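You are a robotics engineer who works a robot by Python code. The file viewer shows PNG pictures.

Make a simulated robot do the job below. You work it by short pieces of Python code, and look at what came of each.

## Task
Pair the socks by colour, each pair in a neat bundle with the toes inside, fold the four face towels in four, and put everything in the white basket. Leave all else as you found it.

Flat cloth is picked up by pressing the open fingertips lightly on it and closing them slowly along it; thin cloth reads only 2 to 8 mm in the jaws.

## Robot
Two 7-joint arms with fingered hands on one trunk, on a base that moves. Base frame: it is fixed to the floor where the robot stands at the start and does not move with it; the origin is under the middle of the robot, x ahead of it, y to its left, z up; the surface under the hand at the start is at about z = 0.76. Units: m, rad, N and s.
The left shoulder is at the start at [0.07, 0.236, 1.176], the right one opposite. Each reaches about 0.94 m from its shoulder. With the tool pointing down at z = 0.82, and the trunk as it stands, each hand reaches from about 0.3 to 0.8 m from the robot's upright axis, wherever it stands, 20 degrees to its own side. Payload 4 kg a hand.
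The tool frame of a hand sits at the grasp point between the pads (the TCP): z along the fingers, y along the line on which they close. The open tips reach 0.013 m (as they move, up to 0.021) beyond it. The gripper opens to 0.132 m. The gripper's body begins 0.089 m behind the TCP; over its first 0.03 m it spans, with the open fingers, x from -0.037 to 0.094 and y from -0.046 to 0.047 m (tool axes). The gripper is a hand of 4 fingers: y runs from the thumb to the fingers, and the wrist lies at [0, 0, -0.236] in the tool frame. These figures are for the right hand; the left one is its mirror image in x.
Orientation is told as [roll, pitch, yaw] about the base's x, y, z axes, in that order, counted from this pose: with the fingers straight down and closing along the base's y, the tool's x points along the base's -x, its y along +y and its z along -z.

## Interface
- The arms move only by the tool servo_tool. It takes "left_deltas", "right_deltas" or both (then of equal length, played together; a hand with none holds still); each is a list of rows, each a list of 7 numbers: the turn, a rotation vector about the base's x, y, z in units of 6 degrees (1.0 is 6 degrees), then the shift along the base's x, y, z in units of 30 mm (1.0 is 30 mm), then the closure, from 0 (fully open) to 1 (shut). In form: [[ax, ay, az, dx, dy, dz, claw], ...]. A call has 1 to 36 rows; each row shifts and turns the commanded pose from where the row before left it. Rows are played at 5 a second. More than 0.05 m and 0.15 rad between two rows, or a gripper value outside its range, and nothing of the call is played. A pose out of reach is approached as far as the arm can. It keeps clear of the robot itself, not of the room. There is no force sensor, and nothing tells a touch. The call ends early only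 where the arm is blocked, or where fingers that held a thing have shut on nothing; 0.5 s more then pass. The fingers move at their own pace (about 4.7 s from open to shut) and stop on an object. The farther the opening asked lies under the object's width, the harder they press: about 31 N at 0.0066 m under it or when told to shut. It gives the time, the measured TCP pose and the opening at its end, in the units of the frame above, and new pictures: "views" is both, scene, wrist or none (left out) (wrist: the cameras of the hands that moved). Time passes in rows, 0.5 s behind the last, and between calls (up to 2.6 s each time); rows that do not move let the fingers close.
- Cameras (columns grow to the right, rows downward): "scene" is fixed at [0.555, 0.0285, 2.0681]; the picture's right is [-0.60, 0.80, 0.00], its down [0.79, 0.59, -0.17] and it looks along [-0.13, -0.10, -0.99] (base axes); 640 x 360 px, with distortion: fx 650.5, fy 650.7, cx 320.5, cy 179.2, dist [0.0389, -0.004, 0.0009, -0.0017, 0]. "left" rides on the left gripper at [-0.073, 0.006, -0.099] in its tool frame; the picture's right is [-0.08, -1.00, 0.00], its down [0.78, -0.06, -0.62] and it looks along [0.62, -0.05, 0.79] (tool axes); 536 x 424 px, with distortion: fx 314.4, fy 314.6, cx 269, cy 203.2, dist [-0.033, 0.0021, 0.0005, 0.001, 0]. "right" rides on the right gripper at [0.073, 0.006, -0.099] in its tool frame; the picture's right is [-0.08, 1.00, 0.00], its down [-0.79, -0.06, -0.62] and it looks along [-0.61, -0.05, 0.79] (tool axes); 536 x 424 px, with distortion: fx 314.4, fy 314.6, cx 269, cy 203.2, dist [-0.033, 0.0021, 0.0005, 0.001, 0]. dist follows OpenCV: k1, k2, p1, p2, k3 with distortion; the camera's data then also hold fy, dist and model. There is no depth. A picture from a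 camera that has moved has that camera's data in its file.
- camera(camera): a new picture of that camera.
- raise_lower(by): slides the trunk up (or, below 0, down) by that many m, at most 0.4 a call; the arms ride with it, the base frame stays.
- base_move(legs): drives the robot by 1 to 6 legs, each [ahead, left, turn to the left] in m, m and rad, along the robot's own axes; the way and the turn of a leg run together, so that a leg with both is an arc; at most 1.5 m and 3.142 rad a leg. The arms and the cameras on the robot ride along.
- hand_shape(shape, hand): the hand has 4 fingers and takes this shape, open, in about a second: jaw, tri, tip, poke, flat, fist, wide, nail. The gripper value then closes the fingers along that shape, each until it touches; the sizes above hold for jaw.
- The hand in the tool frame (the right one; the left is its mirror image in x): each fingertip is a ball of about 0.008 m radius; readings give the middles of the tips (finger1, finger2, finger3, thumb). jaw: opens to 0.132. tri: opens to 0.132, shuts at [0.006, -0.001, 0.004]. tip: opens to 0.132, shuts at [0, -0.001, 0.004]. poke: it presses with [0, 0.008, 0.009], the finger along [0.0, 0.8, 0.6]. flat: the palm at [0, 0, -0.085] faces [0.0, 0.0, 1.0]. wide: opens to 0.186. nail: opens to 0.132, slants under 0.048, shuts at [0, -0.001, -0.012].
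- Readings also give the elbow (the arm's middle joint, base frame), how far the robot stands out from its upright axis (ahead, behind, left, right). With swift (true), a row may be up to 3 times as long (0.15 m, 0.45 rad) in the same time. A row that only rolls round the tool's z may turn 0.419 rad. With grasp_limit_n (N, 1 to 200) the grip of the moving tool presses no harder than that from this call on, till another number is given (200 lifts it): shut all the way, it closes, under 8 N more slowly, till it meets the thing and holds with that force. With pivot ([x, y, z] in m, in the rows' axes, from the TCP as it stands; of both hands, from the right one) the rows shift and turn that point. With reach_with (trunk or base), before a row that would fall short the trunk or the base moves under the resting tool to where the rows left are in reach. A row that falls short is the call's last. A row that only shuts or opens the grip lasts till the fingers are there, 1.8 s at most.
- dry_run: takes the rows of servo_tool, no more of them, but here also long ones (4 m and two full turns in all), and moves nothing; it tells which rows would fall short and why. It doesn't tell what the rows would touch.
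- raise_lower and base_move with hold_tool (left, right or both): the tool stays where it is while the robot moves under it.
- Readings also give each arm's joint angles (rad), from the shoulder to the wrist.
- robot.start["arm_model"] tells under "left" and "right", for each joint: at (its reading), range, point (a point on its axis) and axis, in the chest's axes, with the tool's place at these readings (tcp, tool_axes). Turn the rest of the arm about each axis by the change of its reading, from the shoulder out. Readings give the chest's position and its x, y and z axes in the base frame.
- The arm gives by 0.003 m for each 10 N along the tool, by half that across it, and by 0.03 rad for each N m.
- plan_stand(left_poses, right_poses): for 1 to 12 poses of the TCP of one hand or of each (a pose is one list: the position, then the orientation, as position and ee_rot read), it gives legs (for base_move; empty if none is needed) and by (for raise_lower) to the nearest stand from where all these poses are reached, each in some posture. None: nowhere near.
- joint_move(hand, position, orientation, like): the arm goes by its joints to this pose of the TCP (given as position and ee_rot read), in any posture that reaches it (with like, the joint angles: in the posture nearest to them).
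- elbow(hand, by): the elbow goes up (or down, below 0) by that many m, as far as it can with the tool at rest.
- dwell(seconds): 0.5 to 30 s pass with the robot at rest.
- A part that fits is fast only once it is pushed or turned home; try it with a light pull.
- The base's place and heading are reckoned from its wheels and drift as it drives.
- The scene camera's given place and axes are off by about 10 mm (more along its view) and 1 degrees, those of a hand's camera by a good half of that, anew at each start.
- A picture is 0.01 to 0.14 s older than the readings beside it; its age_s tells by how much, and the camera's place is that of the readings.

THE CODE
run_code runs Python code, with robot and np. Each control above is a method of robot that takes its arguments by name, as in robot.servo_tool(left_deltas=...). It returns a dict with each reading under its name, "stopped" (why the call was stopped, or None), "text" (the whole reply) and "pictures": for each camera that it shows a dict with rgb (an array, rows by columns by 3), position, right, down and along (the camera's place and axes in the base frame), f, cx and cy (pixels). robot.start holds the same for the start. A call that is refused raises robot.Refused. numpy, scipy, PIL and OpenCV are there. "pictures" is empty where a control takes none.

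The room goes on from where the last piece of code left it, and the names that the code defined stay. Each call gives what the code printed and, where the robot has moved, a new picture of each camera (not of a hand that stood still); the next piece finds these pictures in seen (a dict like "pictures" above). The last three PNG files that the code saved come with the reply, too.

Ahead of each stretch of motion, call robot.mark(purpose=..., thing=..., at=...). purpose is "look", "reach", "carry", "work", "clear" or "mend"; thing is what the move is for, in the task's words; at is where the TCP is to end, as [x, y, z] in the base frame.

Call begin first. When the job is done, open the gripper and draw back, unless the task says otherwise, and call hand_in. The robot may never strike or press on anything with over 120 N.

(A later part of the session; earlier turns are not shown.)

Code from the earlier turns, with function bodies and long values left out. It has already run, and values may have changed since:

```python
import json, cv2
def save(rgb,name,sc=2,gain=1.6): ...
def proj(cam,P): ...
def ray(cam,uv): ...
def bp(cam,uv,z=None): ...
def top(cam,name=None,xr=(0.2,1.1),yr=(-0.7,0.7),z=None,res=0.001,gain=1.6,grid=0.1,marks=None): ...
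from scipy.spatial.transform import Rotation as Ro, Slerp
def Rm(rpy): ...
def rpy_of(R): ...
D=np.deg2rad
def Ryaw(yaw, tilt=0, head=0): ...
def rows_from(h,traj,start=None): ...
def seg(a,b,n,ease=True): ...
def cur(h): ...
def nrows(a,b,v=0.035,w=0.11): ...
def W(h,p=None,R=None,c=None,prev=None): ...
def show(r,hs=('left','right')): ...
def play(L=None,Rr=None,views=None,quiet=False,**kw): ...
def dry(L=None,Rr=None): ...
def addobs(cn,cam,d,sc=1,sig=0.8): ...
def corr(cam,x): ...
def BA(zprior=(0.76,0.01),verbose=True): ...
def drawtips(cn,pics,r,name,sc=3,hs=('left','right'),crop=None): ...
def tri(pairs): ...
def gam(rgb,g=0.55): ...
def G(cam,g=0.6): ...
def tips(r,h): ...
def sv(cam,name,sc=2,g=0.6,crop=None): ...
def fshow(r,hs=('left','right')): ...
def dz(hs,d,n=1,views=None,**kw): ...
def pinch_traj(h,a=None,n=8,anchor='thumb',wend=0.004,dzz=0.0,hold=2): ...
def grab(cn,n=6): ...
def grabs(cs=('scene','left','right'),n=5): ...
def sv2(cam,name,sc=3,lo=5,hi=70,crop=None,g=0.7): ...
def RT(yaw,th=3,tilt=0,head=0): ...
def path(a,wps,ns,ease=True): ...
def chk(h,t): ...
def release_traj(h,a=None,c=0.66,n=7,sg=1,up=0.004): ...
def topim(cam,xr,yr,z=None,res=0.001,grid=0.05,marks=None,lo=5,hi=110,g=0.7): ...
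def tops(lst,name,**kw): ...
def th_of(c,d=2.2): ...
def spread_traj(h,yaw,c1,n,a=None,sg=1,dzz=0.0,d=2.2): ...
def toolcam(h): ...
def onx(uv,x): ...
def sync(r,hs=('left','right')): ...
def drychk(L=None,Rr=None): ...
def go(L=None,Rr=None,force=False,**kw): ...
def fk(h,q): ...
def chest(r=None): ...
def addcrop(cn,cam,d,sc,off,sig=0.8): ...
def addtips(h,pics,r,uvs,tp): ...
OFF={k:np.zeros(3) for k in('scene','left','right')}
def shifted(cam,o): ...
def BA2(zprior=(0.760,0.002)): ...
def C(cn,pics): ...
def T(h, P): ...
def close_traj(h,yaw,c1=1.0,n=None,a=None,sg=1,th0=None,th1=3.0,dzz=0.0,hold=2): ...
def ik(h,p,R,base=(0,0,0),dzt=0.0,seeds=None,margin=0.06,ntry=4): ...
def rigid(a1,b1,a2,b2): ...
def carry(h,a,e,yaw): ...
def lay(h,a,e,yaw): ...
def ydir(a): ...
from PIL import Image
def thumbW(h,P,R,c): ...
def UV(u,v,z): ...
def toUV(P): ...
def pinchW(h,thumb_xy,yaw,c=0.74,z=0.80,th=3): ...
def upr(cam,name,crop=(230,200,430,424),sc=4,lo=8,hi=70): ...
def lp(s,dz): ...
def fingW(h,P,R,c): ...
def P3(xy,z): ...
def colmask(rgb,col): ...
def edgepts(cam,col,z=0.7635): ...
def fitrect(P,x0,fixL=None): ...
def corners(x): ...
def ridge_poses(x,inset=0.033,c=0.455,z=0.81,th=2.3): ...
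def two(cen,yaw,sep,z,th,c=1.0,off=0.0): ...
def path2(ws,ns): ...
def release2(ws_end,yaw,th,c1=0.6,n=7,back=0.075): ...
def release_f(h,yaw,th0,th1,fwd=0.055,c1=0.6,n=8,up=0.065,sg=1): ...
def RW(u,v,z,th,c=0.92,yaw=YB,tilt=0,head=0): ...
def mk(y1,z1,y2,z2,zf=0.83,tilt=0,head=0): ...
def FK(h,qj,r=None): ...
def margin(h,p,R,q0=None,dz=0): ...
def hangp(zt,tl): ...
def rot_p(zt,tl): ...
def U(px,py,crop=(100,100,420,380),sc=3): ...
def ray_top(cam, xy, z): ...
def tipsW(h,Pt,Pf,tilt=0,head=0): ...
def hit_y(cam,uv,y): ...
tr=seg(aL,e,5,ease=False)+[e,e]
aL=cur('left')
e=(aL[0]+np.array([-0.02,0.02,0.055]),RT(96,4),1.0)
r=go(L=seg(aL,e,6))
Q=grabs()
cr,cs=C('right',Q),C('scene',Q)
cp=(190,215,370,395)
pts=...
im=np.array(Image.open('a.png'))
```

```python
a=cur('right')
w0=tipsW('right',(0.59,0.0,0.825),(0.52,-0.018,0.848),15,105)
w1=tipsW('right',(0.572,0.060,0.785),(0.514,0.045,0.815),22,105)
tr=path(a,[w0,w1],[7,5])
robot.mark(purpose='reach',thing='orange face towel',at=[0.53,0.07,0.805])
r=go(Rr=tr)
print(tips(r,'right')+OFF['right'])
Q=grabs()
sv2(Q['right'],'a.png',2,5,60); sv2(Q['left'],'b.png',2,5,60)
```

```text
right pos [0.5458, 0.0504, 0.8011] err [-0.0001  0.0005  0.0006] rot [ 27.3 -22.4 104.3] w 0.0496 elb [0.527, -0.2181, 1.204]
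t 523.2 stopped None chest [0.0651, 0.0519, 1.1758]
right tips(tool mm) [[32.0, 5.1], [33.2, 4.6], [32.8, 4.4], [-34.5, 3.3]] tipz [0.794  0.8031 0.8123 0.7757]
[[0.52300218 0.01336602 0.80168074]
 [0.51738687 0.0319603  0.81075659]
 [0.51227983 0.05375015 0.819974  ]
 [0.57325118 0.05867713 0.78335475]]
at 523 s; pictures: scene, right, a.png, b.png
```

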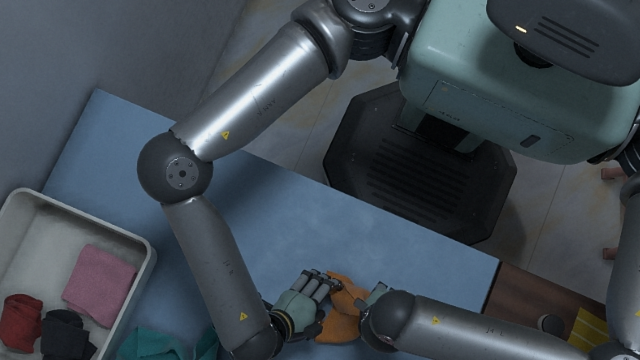

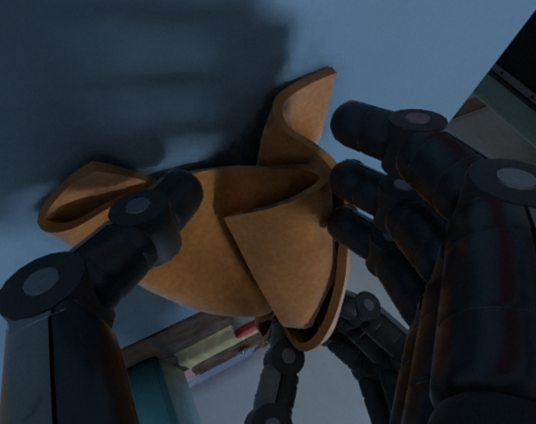

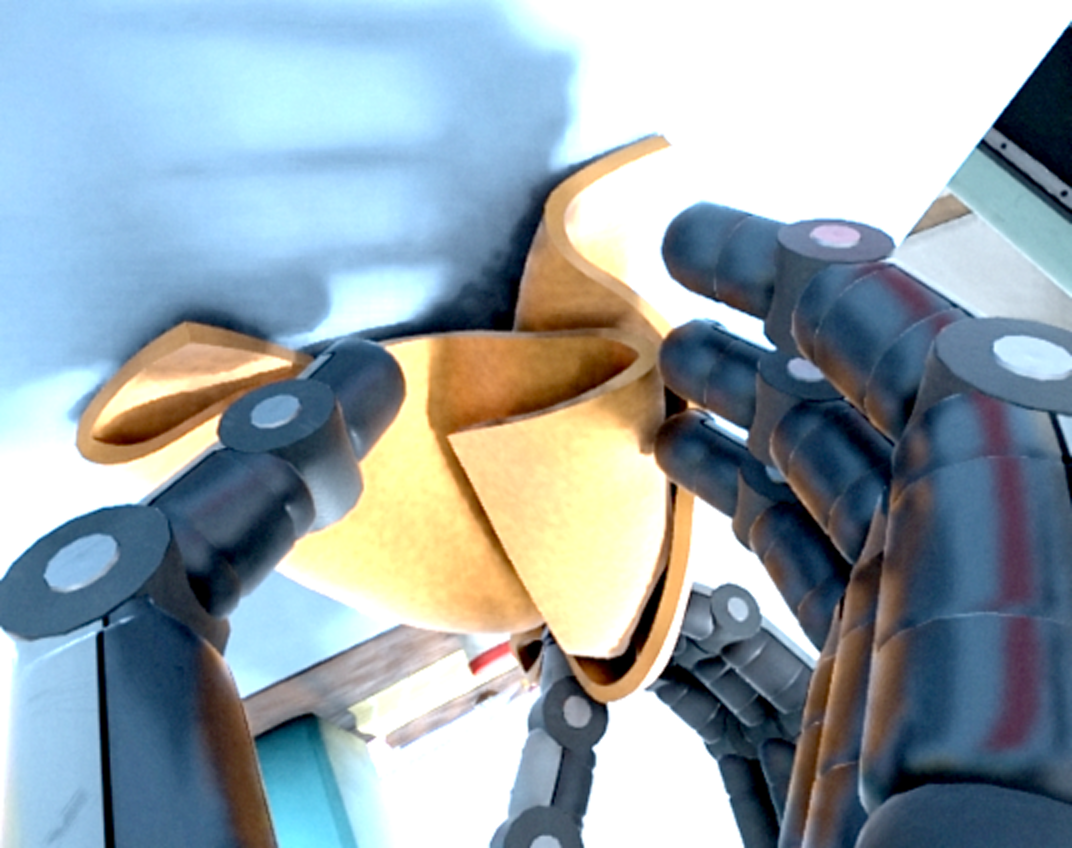

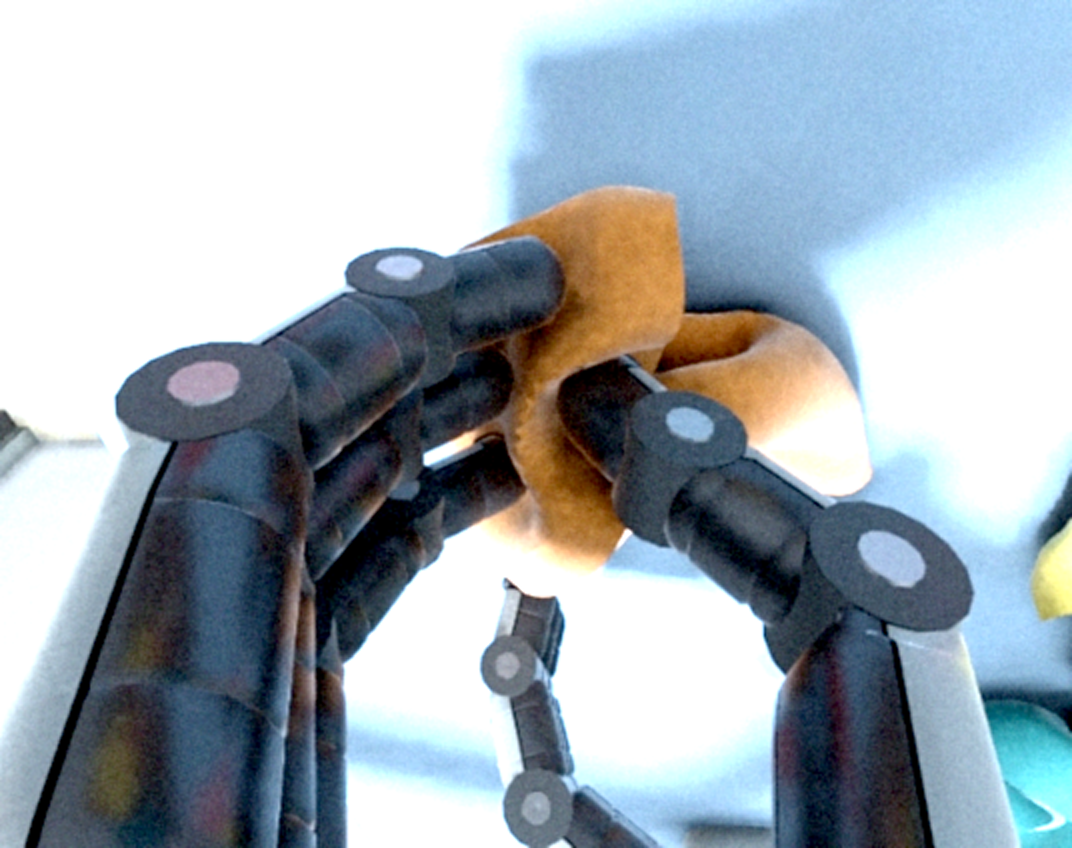

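```python
cr2=C('right',Q)
def err(pairs,P): return [float(np.linalg.norm(proj(c,P[None])[0]-uv).round(1)) for c,uv in pairs]
for n,p1,p2 in (('C',(522,452),(448,436)),('apex',(347,497),(652,352)),('A',(242,718),(666,140)),('B',(742,628),(186,322)),('top',(420,445),(580,400))):
    prs=[(cr,U(*p1,crop=cp,sc=5)),(cr2,(p2[0]/2-0.25,p2[1]/2-0.25))]; P=tri(prs); print(n,P.round(4),err(prs,P))
def tipsW(h,Pt,Pf,tilt=0,head=0):
    """waypoint from true positions of thumb ball and middle-finger ball; tool z leans by tilt toward head"""
    Pt=np.array(Pt,float);Pf=np.array(Pf,float); d=Pf-Pt; s=np.linalg.norm(d); y=d/s
    c=min(1.0,1-(s-0.018)/0.132)
    z=np.array([np.sin(D(tilt))*np.cos(D(head)),np.sin(D(tilt))*np.sin(D(head)),-np.cos(D(tilt))]); z-=y*(z@y); z/=np.linalg.norm(z)
    R=np.c_[np.cross(y,z),y,z]@Ro.from_rotvec([-(0.002/max(s,0.04)+D(1.0 if h=='right' else 0.3)),0,0]).as_matrix()
    return thumbW(h,Pt,R,c)
```

```text
C [0.5472 0.0869 0.7825] [0.3, 0.5]
apex [0.5199 0.0396 0.802 ] [0.3, 0.6]
A [0.4989 0.0168 0.7613] [0.4, 1.0]
B [0.5999 0.0627 0.7575] [1.0, 3.1]
top [0.5309 0.056  0.8015] [1.5, 3.3]
at 523 s; pictures: none, as the robot has not moved
```

```python
aL=cur('left'); a=cur('right')
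tL=path(aL,[(np.array([0.51,0.15,0.90]),RT(70,3),1.0),(np.array([0.53,0.15,0.965]),RT(10,2,4,-60),1.0),(np.array([0.54,0.14,0.985]),RT(-42,0,10,-60),1.0)],[6,8,7])
eR=(np.array([0.565,-0.03,0.865]),RT(112,0,45,112),0.55)
tR=path(a,[(np.array([0.56,0.0,0.82]),RT(108,18,28,108),0.6),eR],[4,8])
robot.mark(purpose='work',thing='orange face towel',at=[0.54,0.14,0.985])
r=go(L=tL,Rr=tR); print(r['left_joint angles'])
Q=grabs()
upr(Q['right'],'a.png',crop=(100,60,460,424),sc=3,hi=80); sv2(Q['scene'],'b.png',5,5,110,crop=(240,200,440,360))
```

```text
left pos [0.5396, 0.1383, 0.9866] err [-0.0004 -0.0017  0.0016] rot [ -2.9  -9.9 -41.9] w 0.0044 elb [0.3179, 0.39, 1.4051]
right pos [0.5659, -0.0301, 0.8655] err [ 0.0009 -0.0001  0.0005] rot [ -2.1 -45.1 111.9] w 0.0595 elb [0.4171, -0.419, 1.1939]
t 527.8 stopped None chest [0.0641, 0.051, 1.1759]
left tips(tool mm) [[5.1, 3.6], [13.9, 6.2], [5.4, 3.2], [-8.5, 1.8]] tipz [0.9788 0.9718 0.9712 0.9774]
right tips(tool mm) [[37.1, 5.8], [37.0, 5.0], [37.1, 4.7], [-39.3, 2.5]] tipz [0.8363 0.8527 0.8694 0.8566]
[2.34, 0.168, -2.159, 1.874, -0.742, 0.513, -2.34]
at 530 s; pictures: scene, right, left, a.png, b.png
```

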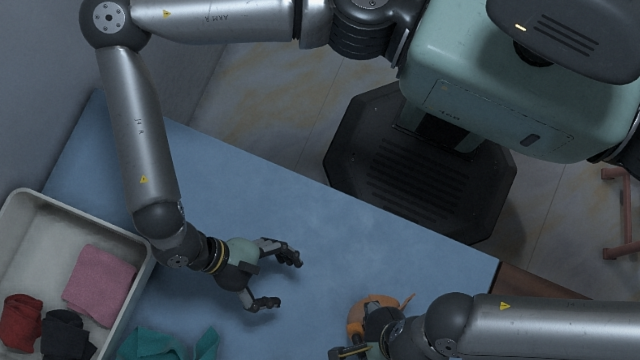

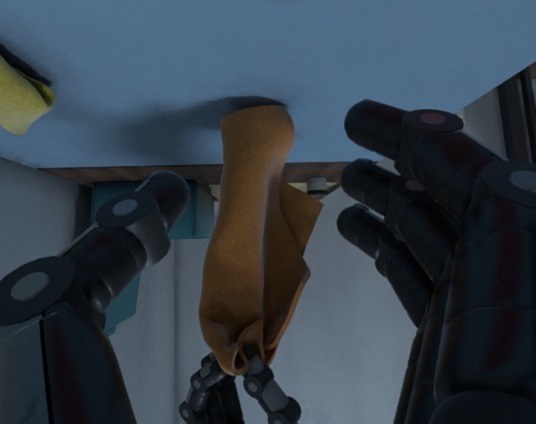

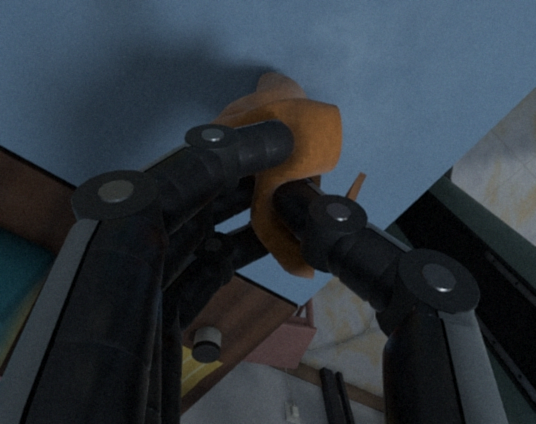

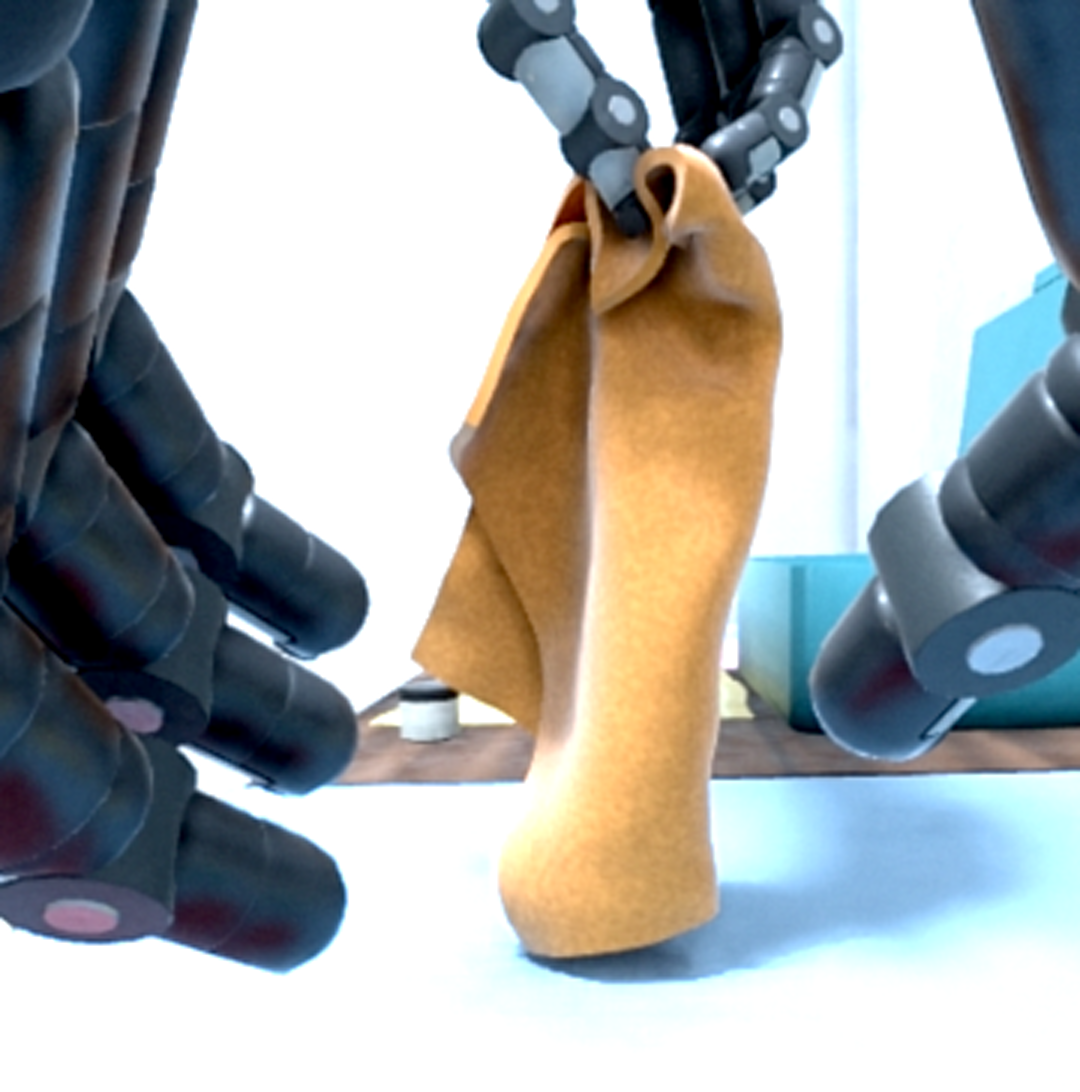

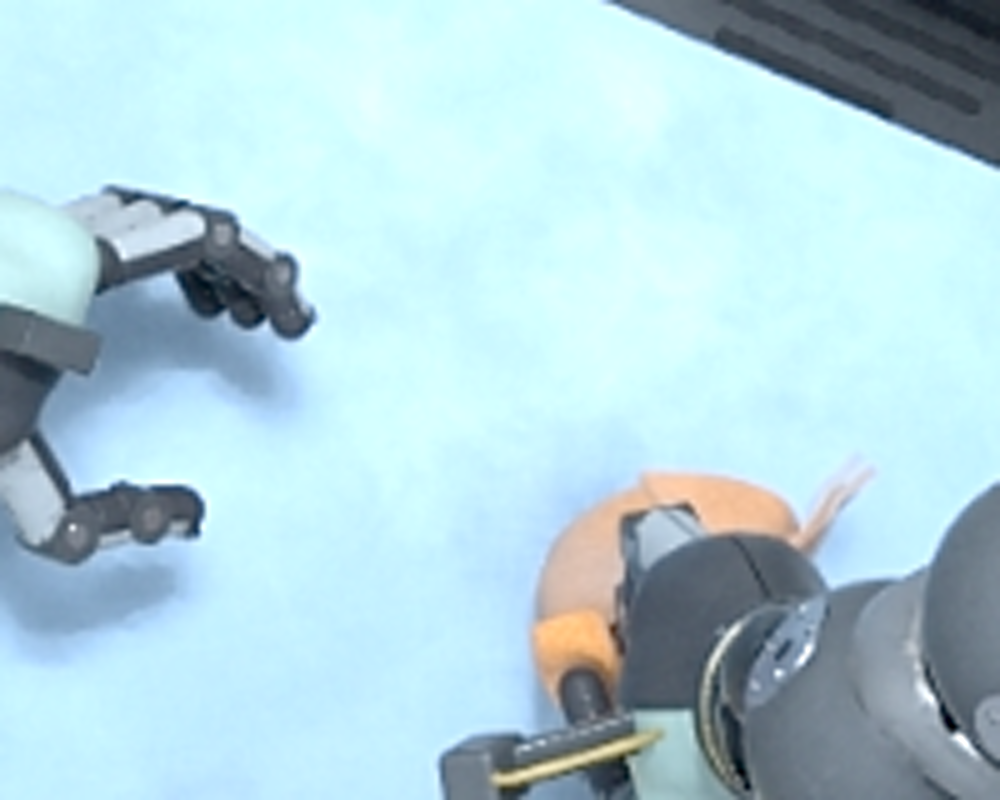

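```python
cr,cs,cl=C('right',Q),C('scene',Q),C('left',Q)
cp=(100,60,460,424)
S=lambda x,y,c=(240,200),sc=5:(c[0]+x/sc-0.5,c[1]+y/sc-0.5)
for n,p1,p2 in (('C',(468,428),(642,474)),('A',(413,657),(873,468)),('apex',(470,490),(800,530))):
    prs=[(cr,U(*p1,crop=cp,sc=3)),(cs,S(*p2))]; P=tri(prs); print(n,P.round(4),err(prs,P))
upr(Q['right'],'a.png',crop=(240,220,340,380),sc=7,hi=70)
```

```text
C [0.4936 0.1022 0.9174] [0.3, 0.1]
A [0.4352 0.1734 0.8423] [0.9, 0.6]
apex [0.4719 0.1576 0.9032] [3.0, 1.8]
at 530 s; pictures: a.png
```

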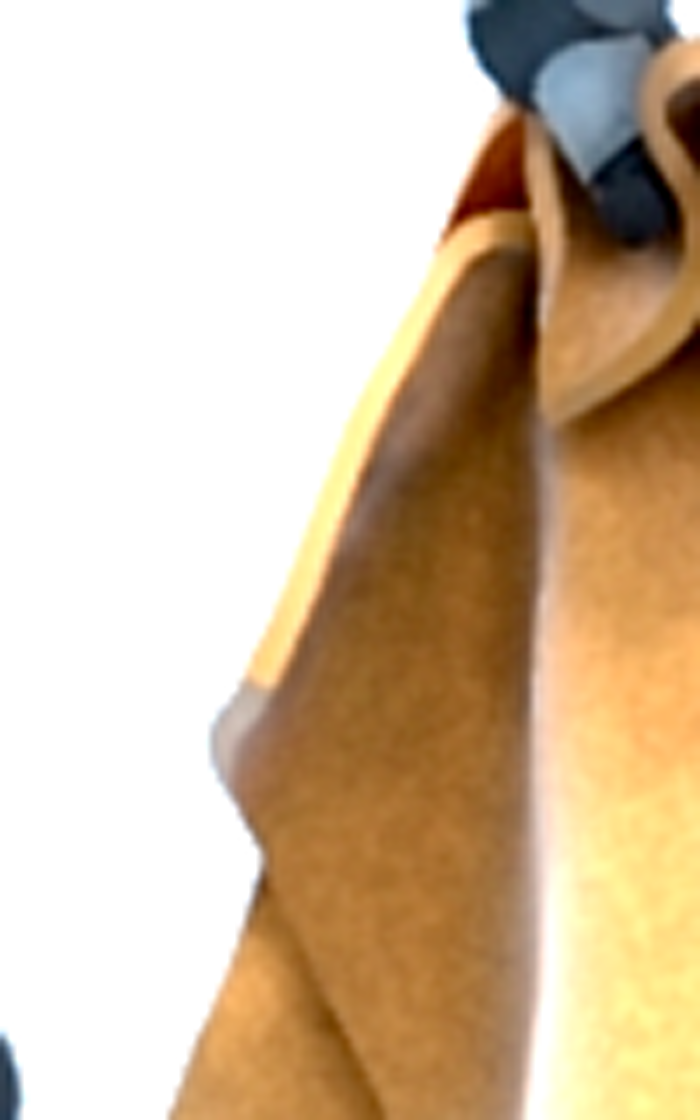

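```python
a=cur('right')
Pg=np.array([0.4935,0.117,0.927]); yv=np.array([-0.90,-0.37,0.22]); yv/=np.linalg.norm(yv); din=np.array([np.cos(D(113)),np.sin(D(113)),0])
wg=tipsW('right',Pg-yv*0.018,Pg+yv*0.026,62,113)
wp=tipsW('right',Pg-yv*0.019-din*0.04,Pg+yv*0.029-din*0.04,60,113)
tr=path(a,[wp,wg],[7,4])
robot.mark(purpose='reach',thing='orange face towel',at=list(np.round(Pg,3)))
r=go(Rr=tr)
print(tips(r,'right')+OFF['right'])
Q=grabs()
upr(Q['right'],'a.png',crop=(130,60,430,360),sc=3,hi=70); sv2(Q['scene'],'b.png',5,5,110,crop=(260,200,460,360))
```

```text
right pos [0.4918, 0.1157, 0.9288] err [ 0.001  -0.0002  0.0014] rot [ 27.9 -59.7  89.1] w 0.0258 elb [0.4649, -0.367, 1.168]
t 532.2 stopped None chest [0.0641, 0.0514, 1.1764]
right tips(tool mm) [[21.3, 5.6], [21.2, 4.5], [22.1, 6.3], [-21.6, 3.7]] tipz [0.9032 0.9241 0.9431 0.9149]
[[0.47107708 0.09417451 0.91086179]
 [0.4718556  0.10527074 0.9317052 ]
 [0.47041492 0.11775689 0.95071469]
 [0.51031842 0.12170165 0.92256154]]
at 532 s; pictures: scene, right, a.png, b.png
```

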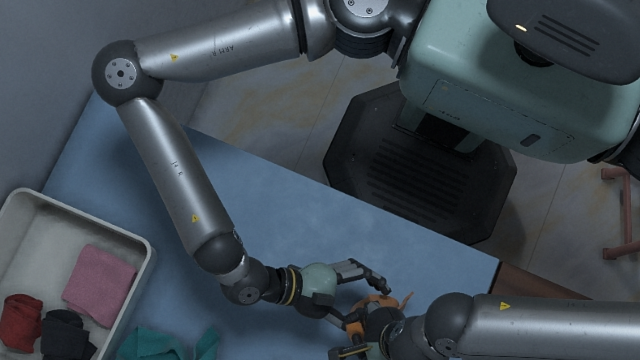

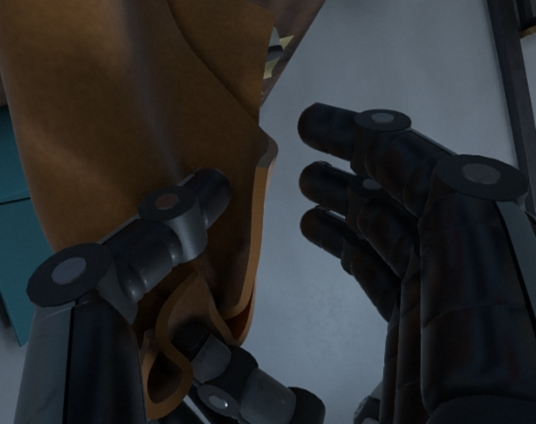

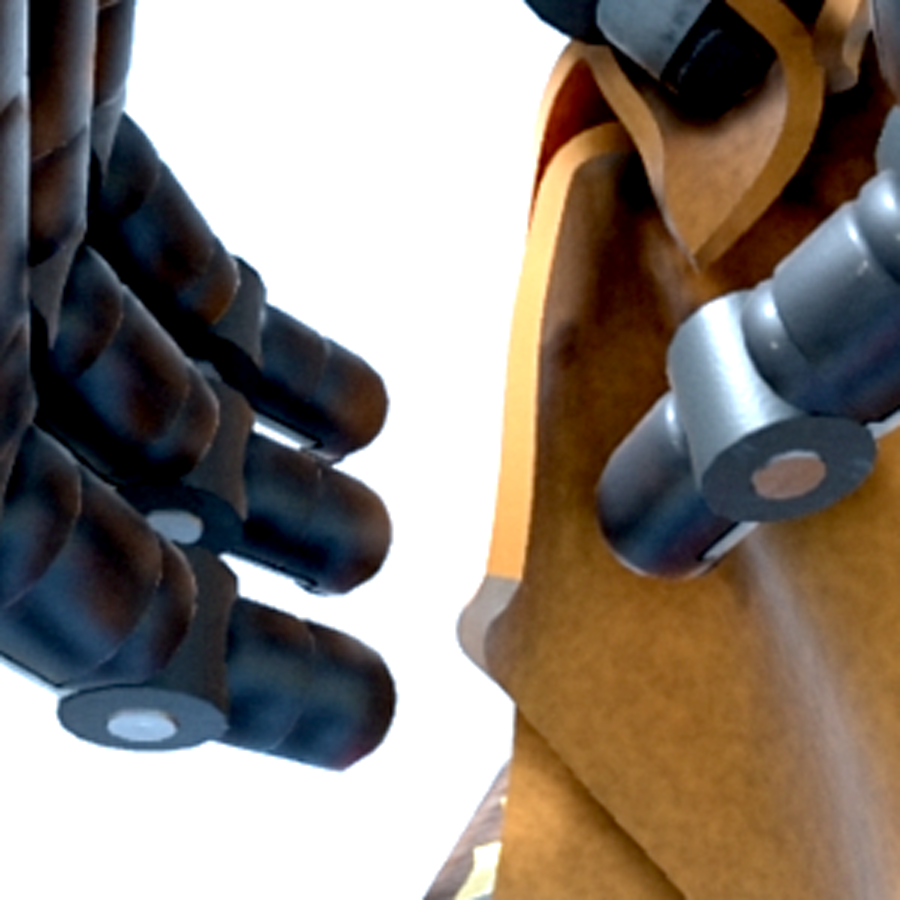

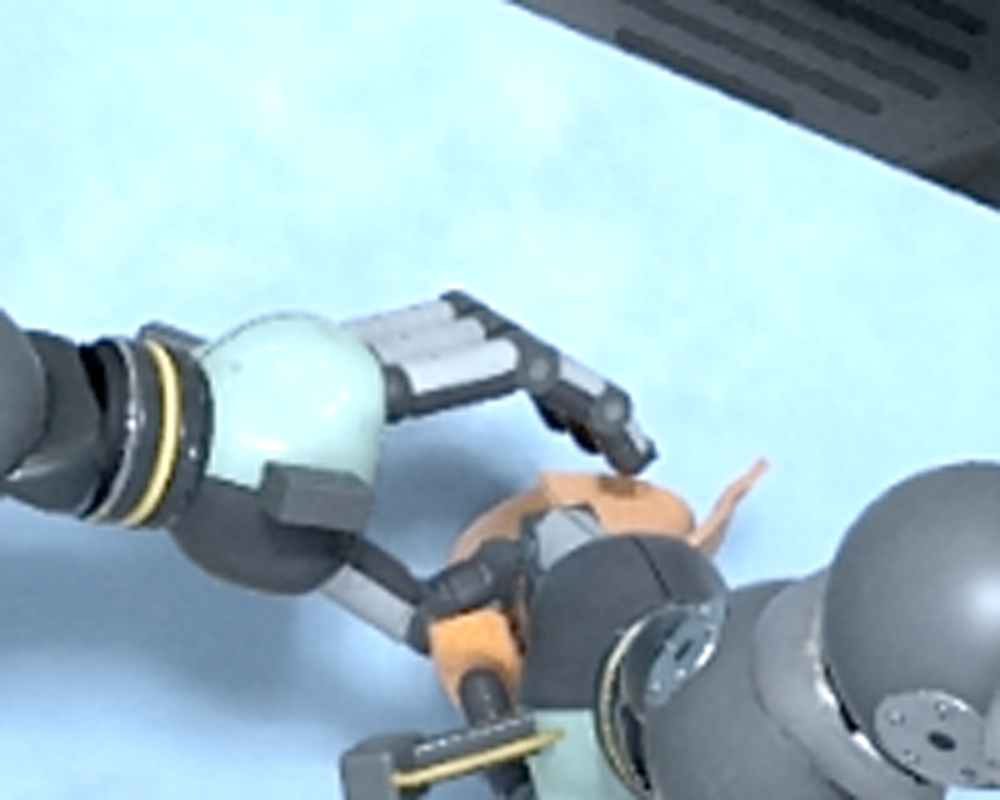

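```python
a=cur('right')
e=(a[0]+din*0.003+np.array([0.002,0,0.001]),a[1],1.0)
r=go(Rr=seg(a,e,5,ease=False)+[e,e])
Q=grabs(('right','left'))
upr(Q['right'],'a.png',crop=(130,60,430,424),sc=3,hi=70); sv2(Q['left'],'b.png',2,5,70)
```

```text
right pos [0.4924, 0.1184, 0.9294] err [ 0.0007 -0.0003  0.001 ] rot [ 27.8 -59.7  89.2] w 0.0 elb [0.4661, -0.365, 1.168]
t 535.7 stopped None chest [0.0641, 0.0514, 1.1764]
right tips(tool mm) [[-4.5, 2.8], [10.8, 7.1], [-3.3, 3.0], [-8.2, 4.5]] tipz [0.8995 0.9209 0.9387 0.9168]
at 538 s; pictures: scene, right, a.png, b.png
```

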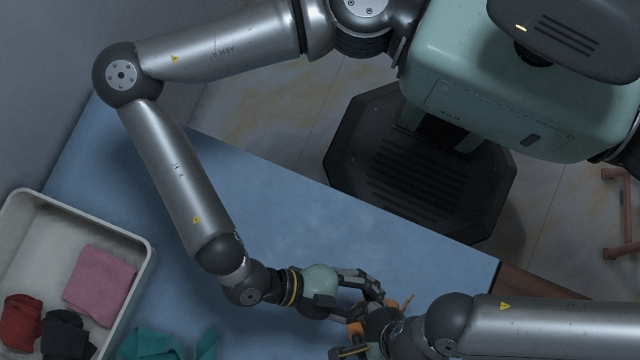

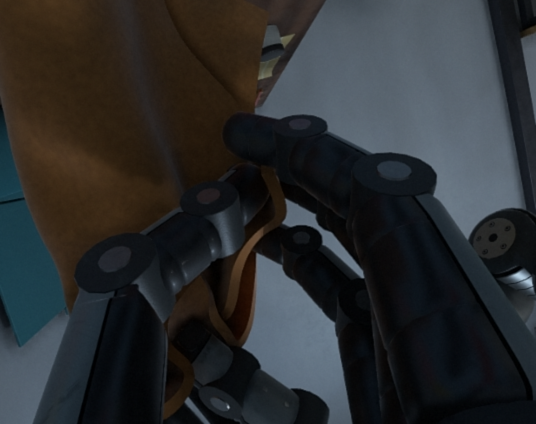

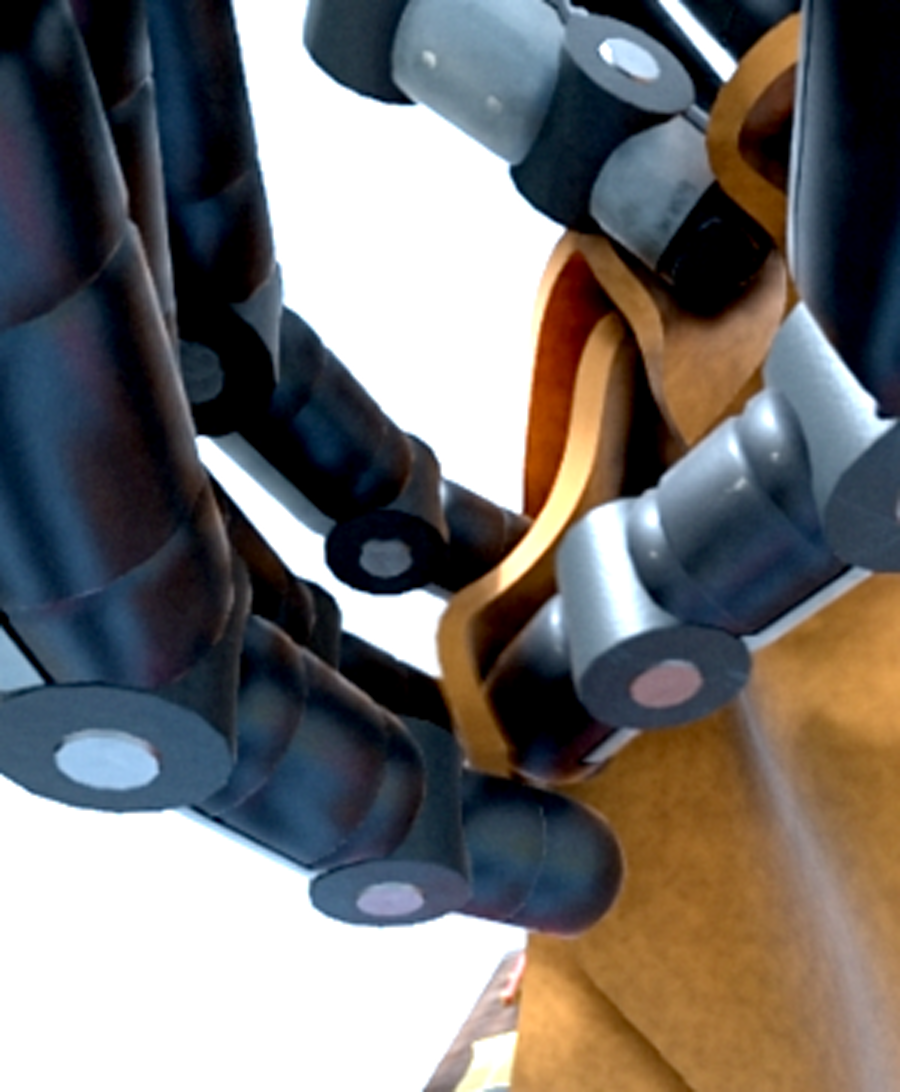

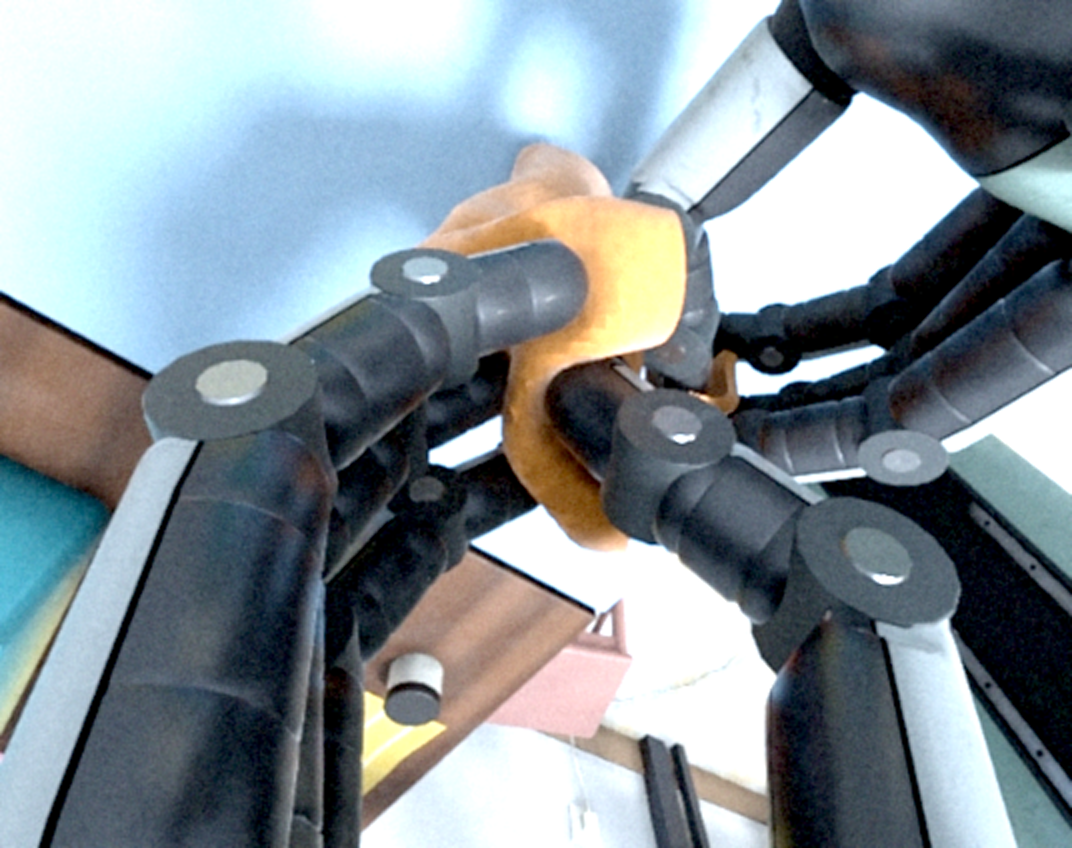

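```python
robot.mark(purpose='work',thing='orange face towel',at=[0.55,-0.06,0.98])
r=go(L=[cur('left')],grasp_limit_n=2.5)
a=cur('right')
e=(a[0]+np.array([-0.008,-0.025,-0.022]),RT(108,8,52,110),1.0)
r=go(Rr=seg(a,e,6)); fshow(r,['left'])
Q=grabs(('right','left'))
upr(Q['right'],'a.png',crop=(130,60,430,424),sc=3,hi=70); sv2(Q['left'],'b.png',2,5,70)
```

```text
left pos [0.5396, 0.1381, 0.9867] err [-0.0004 -0.0019  0.0017] rot [ -2.9  -9.9 -41.7] w 0.0034 elb [0.3191, 0.3899, 1.4049]
t 538.8 stopped None chest [0.0641, 0.0514, 1.1764]
left tips(tool mm) [[6.4, 3.8], [13.5, 7.1], [7.6, 3.3], [-7.7, 2.6]] tipz [0.9786 0.971  0.9712 0.9765]
right pos [0.4842, 0.0936, 0.9072] err [ 0.0005 -0.0001  0.0008] rot [  8.6 -52.3 106.7] w 0.0 elb [0.4569, -0.376, 1.1891]
t 541.1 stopped None chest [0.0641, 0.0514, 1.1751]
right tips(tool mm) [[-4.5, 2.8], [12.4, 8.0], [-6.0, 2.6], [-6.0, 4.1]] tipz [0.8791 0.8954 0.915  0.8966]
left tips(tool mm) [[6.5, 4.4], [11.8, 6.9], [8.1, 5.0], [-9.9, 3.7]] tipz [0.9783 0.9716 0.9697 0.9759]
at 544 s; pictures: scene, right, a.png, b.png
```

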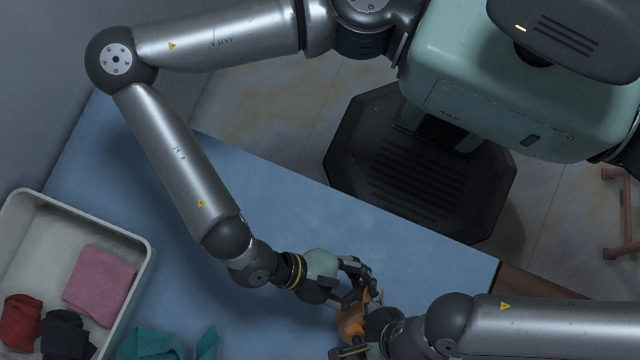

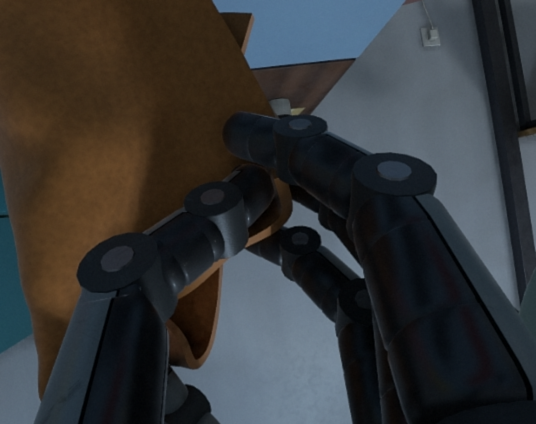

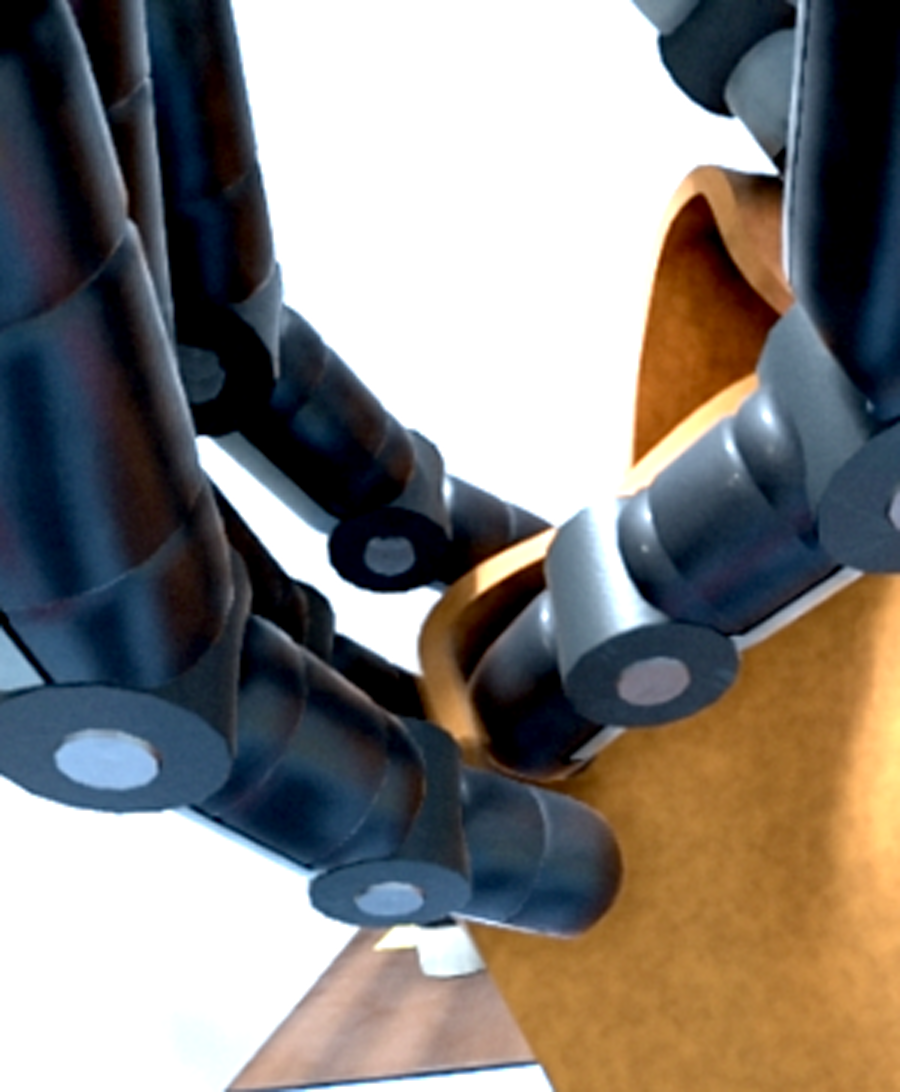

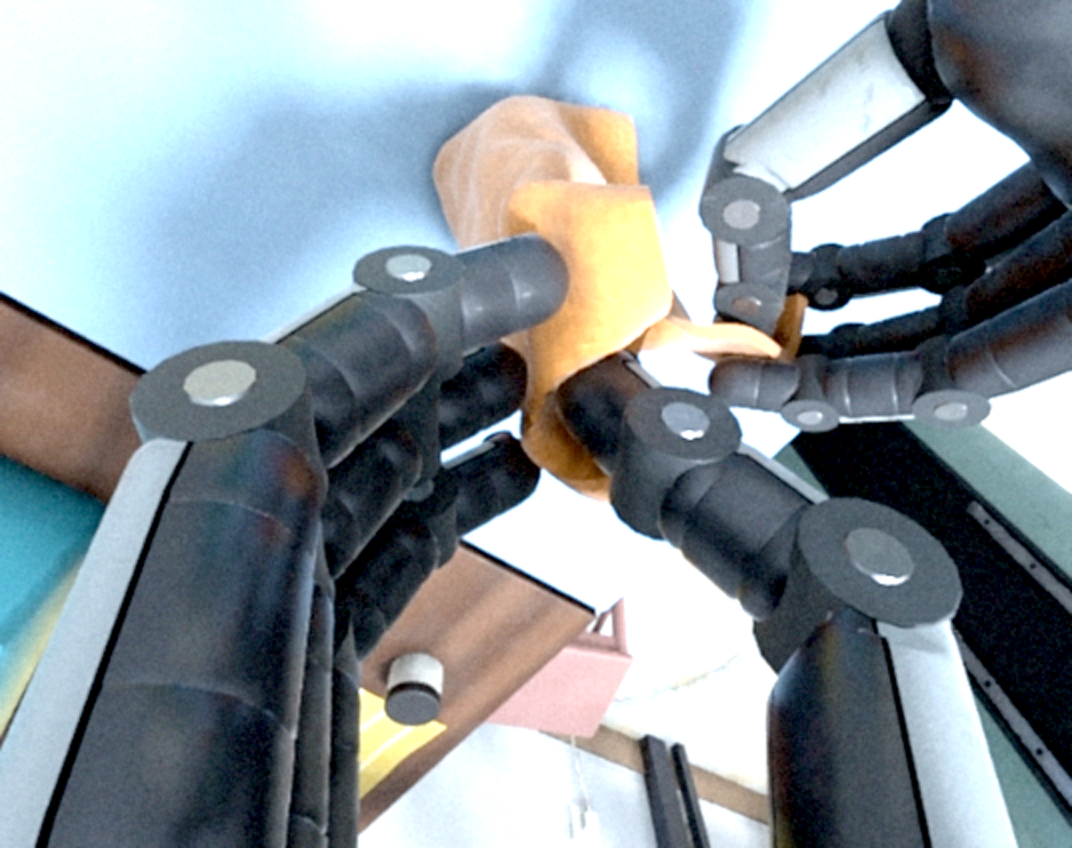

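```python
aL=cur('left'); a=cur('right')
r=go(L=[aL],grasp_limit_n=12)
e=(np.array([0.545,0.015,0.945]),RT(104,2,36,104),1.0)
tr=path(a,[(np.array([0.505,0.05,0.915]),RT(106,5,45,106),1.0),e],[4,5])
r=go(Rr=tr); fshow(r,['left'])
Q=grabs()
upr(Q['right'],'a.png',crop=(100,0,460,424),sc=2.5,hi=70); sv2(Q['left'],'b.png',2,5,70); sv2(Q['scene'],'c.png',5,5,110,crop=(240,200,440,360))
```

```text
left pos [0.5396, 0.1381, 0.9867] err [-0.0004 -0.0019  0.0017] rot [ -2.9  -9.9 -41.8] w 0.0007 elb [0.318, 0.39, 1.4041]
t 544.6 stopped None chest [0.0642, 0.0515, 1.1751]
left tips(tool mm) [[2.3, 2.6], [11.8, 6.9], [4.2, 3.4], [-7.9, 3.4]] tipz [0.9801 0.9714 0.9712 0.9756]
right pos [0.5455, 0.0162, 0.9451] err [0.0005 0.0012 0.0001] rot [  0.  -36.3 103.9] w 0.0 elb [0.4251, -0.4061, 1.2321]
t 548.2 stopped None chest [0.0641, 0.0513, 1.1748]
right tips(tool mm) [[-4.5, 2.8], [12.6, 7.9], [-6.0, 2.6], [-5.4, 3.1]] tipz [0.9214 0.9308 0.9484 0.9347]
left tips(tool mm) [[2.1, 3.1], [13.0, 5.8], [1.9, 2.8], [-6.4, 2.9]] tipz [0.9796 0.9723 0.972  0.9762]
at 549 s; pictures: scene, right, a.png, b.png, c.png
```

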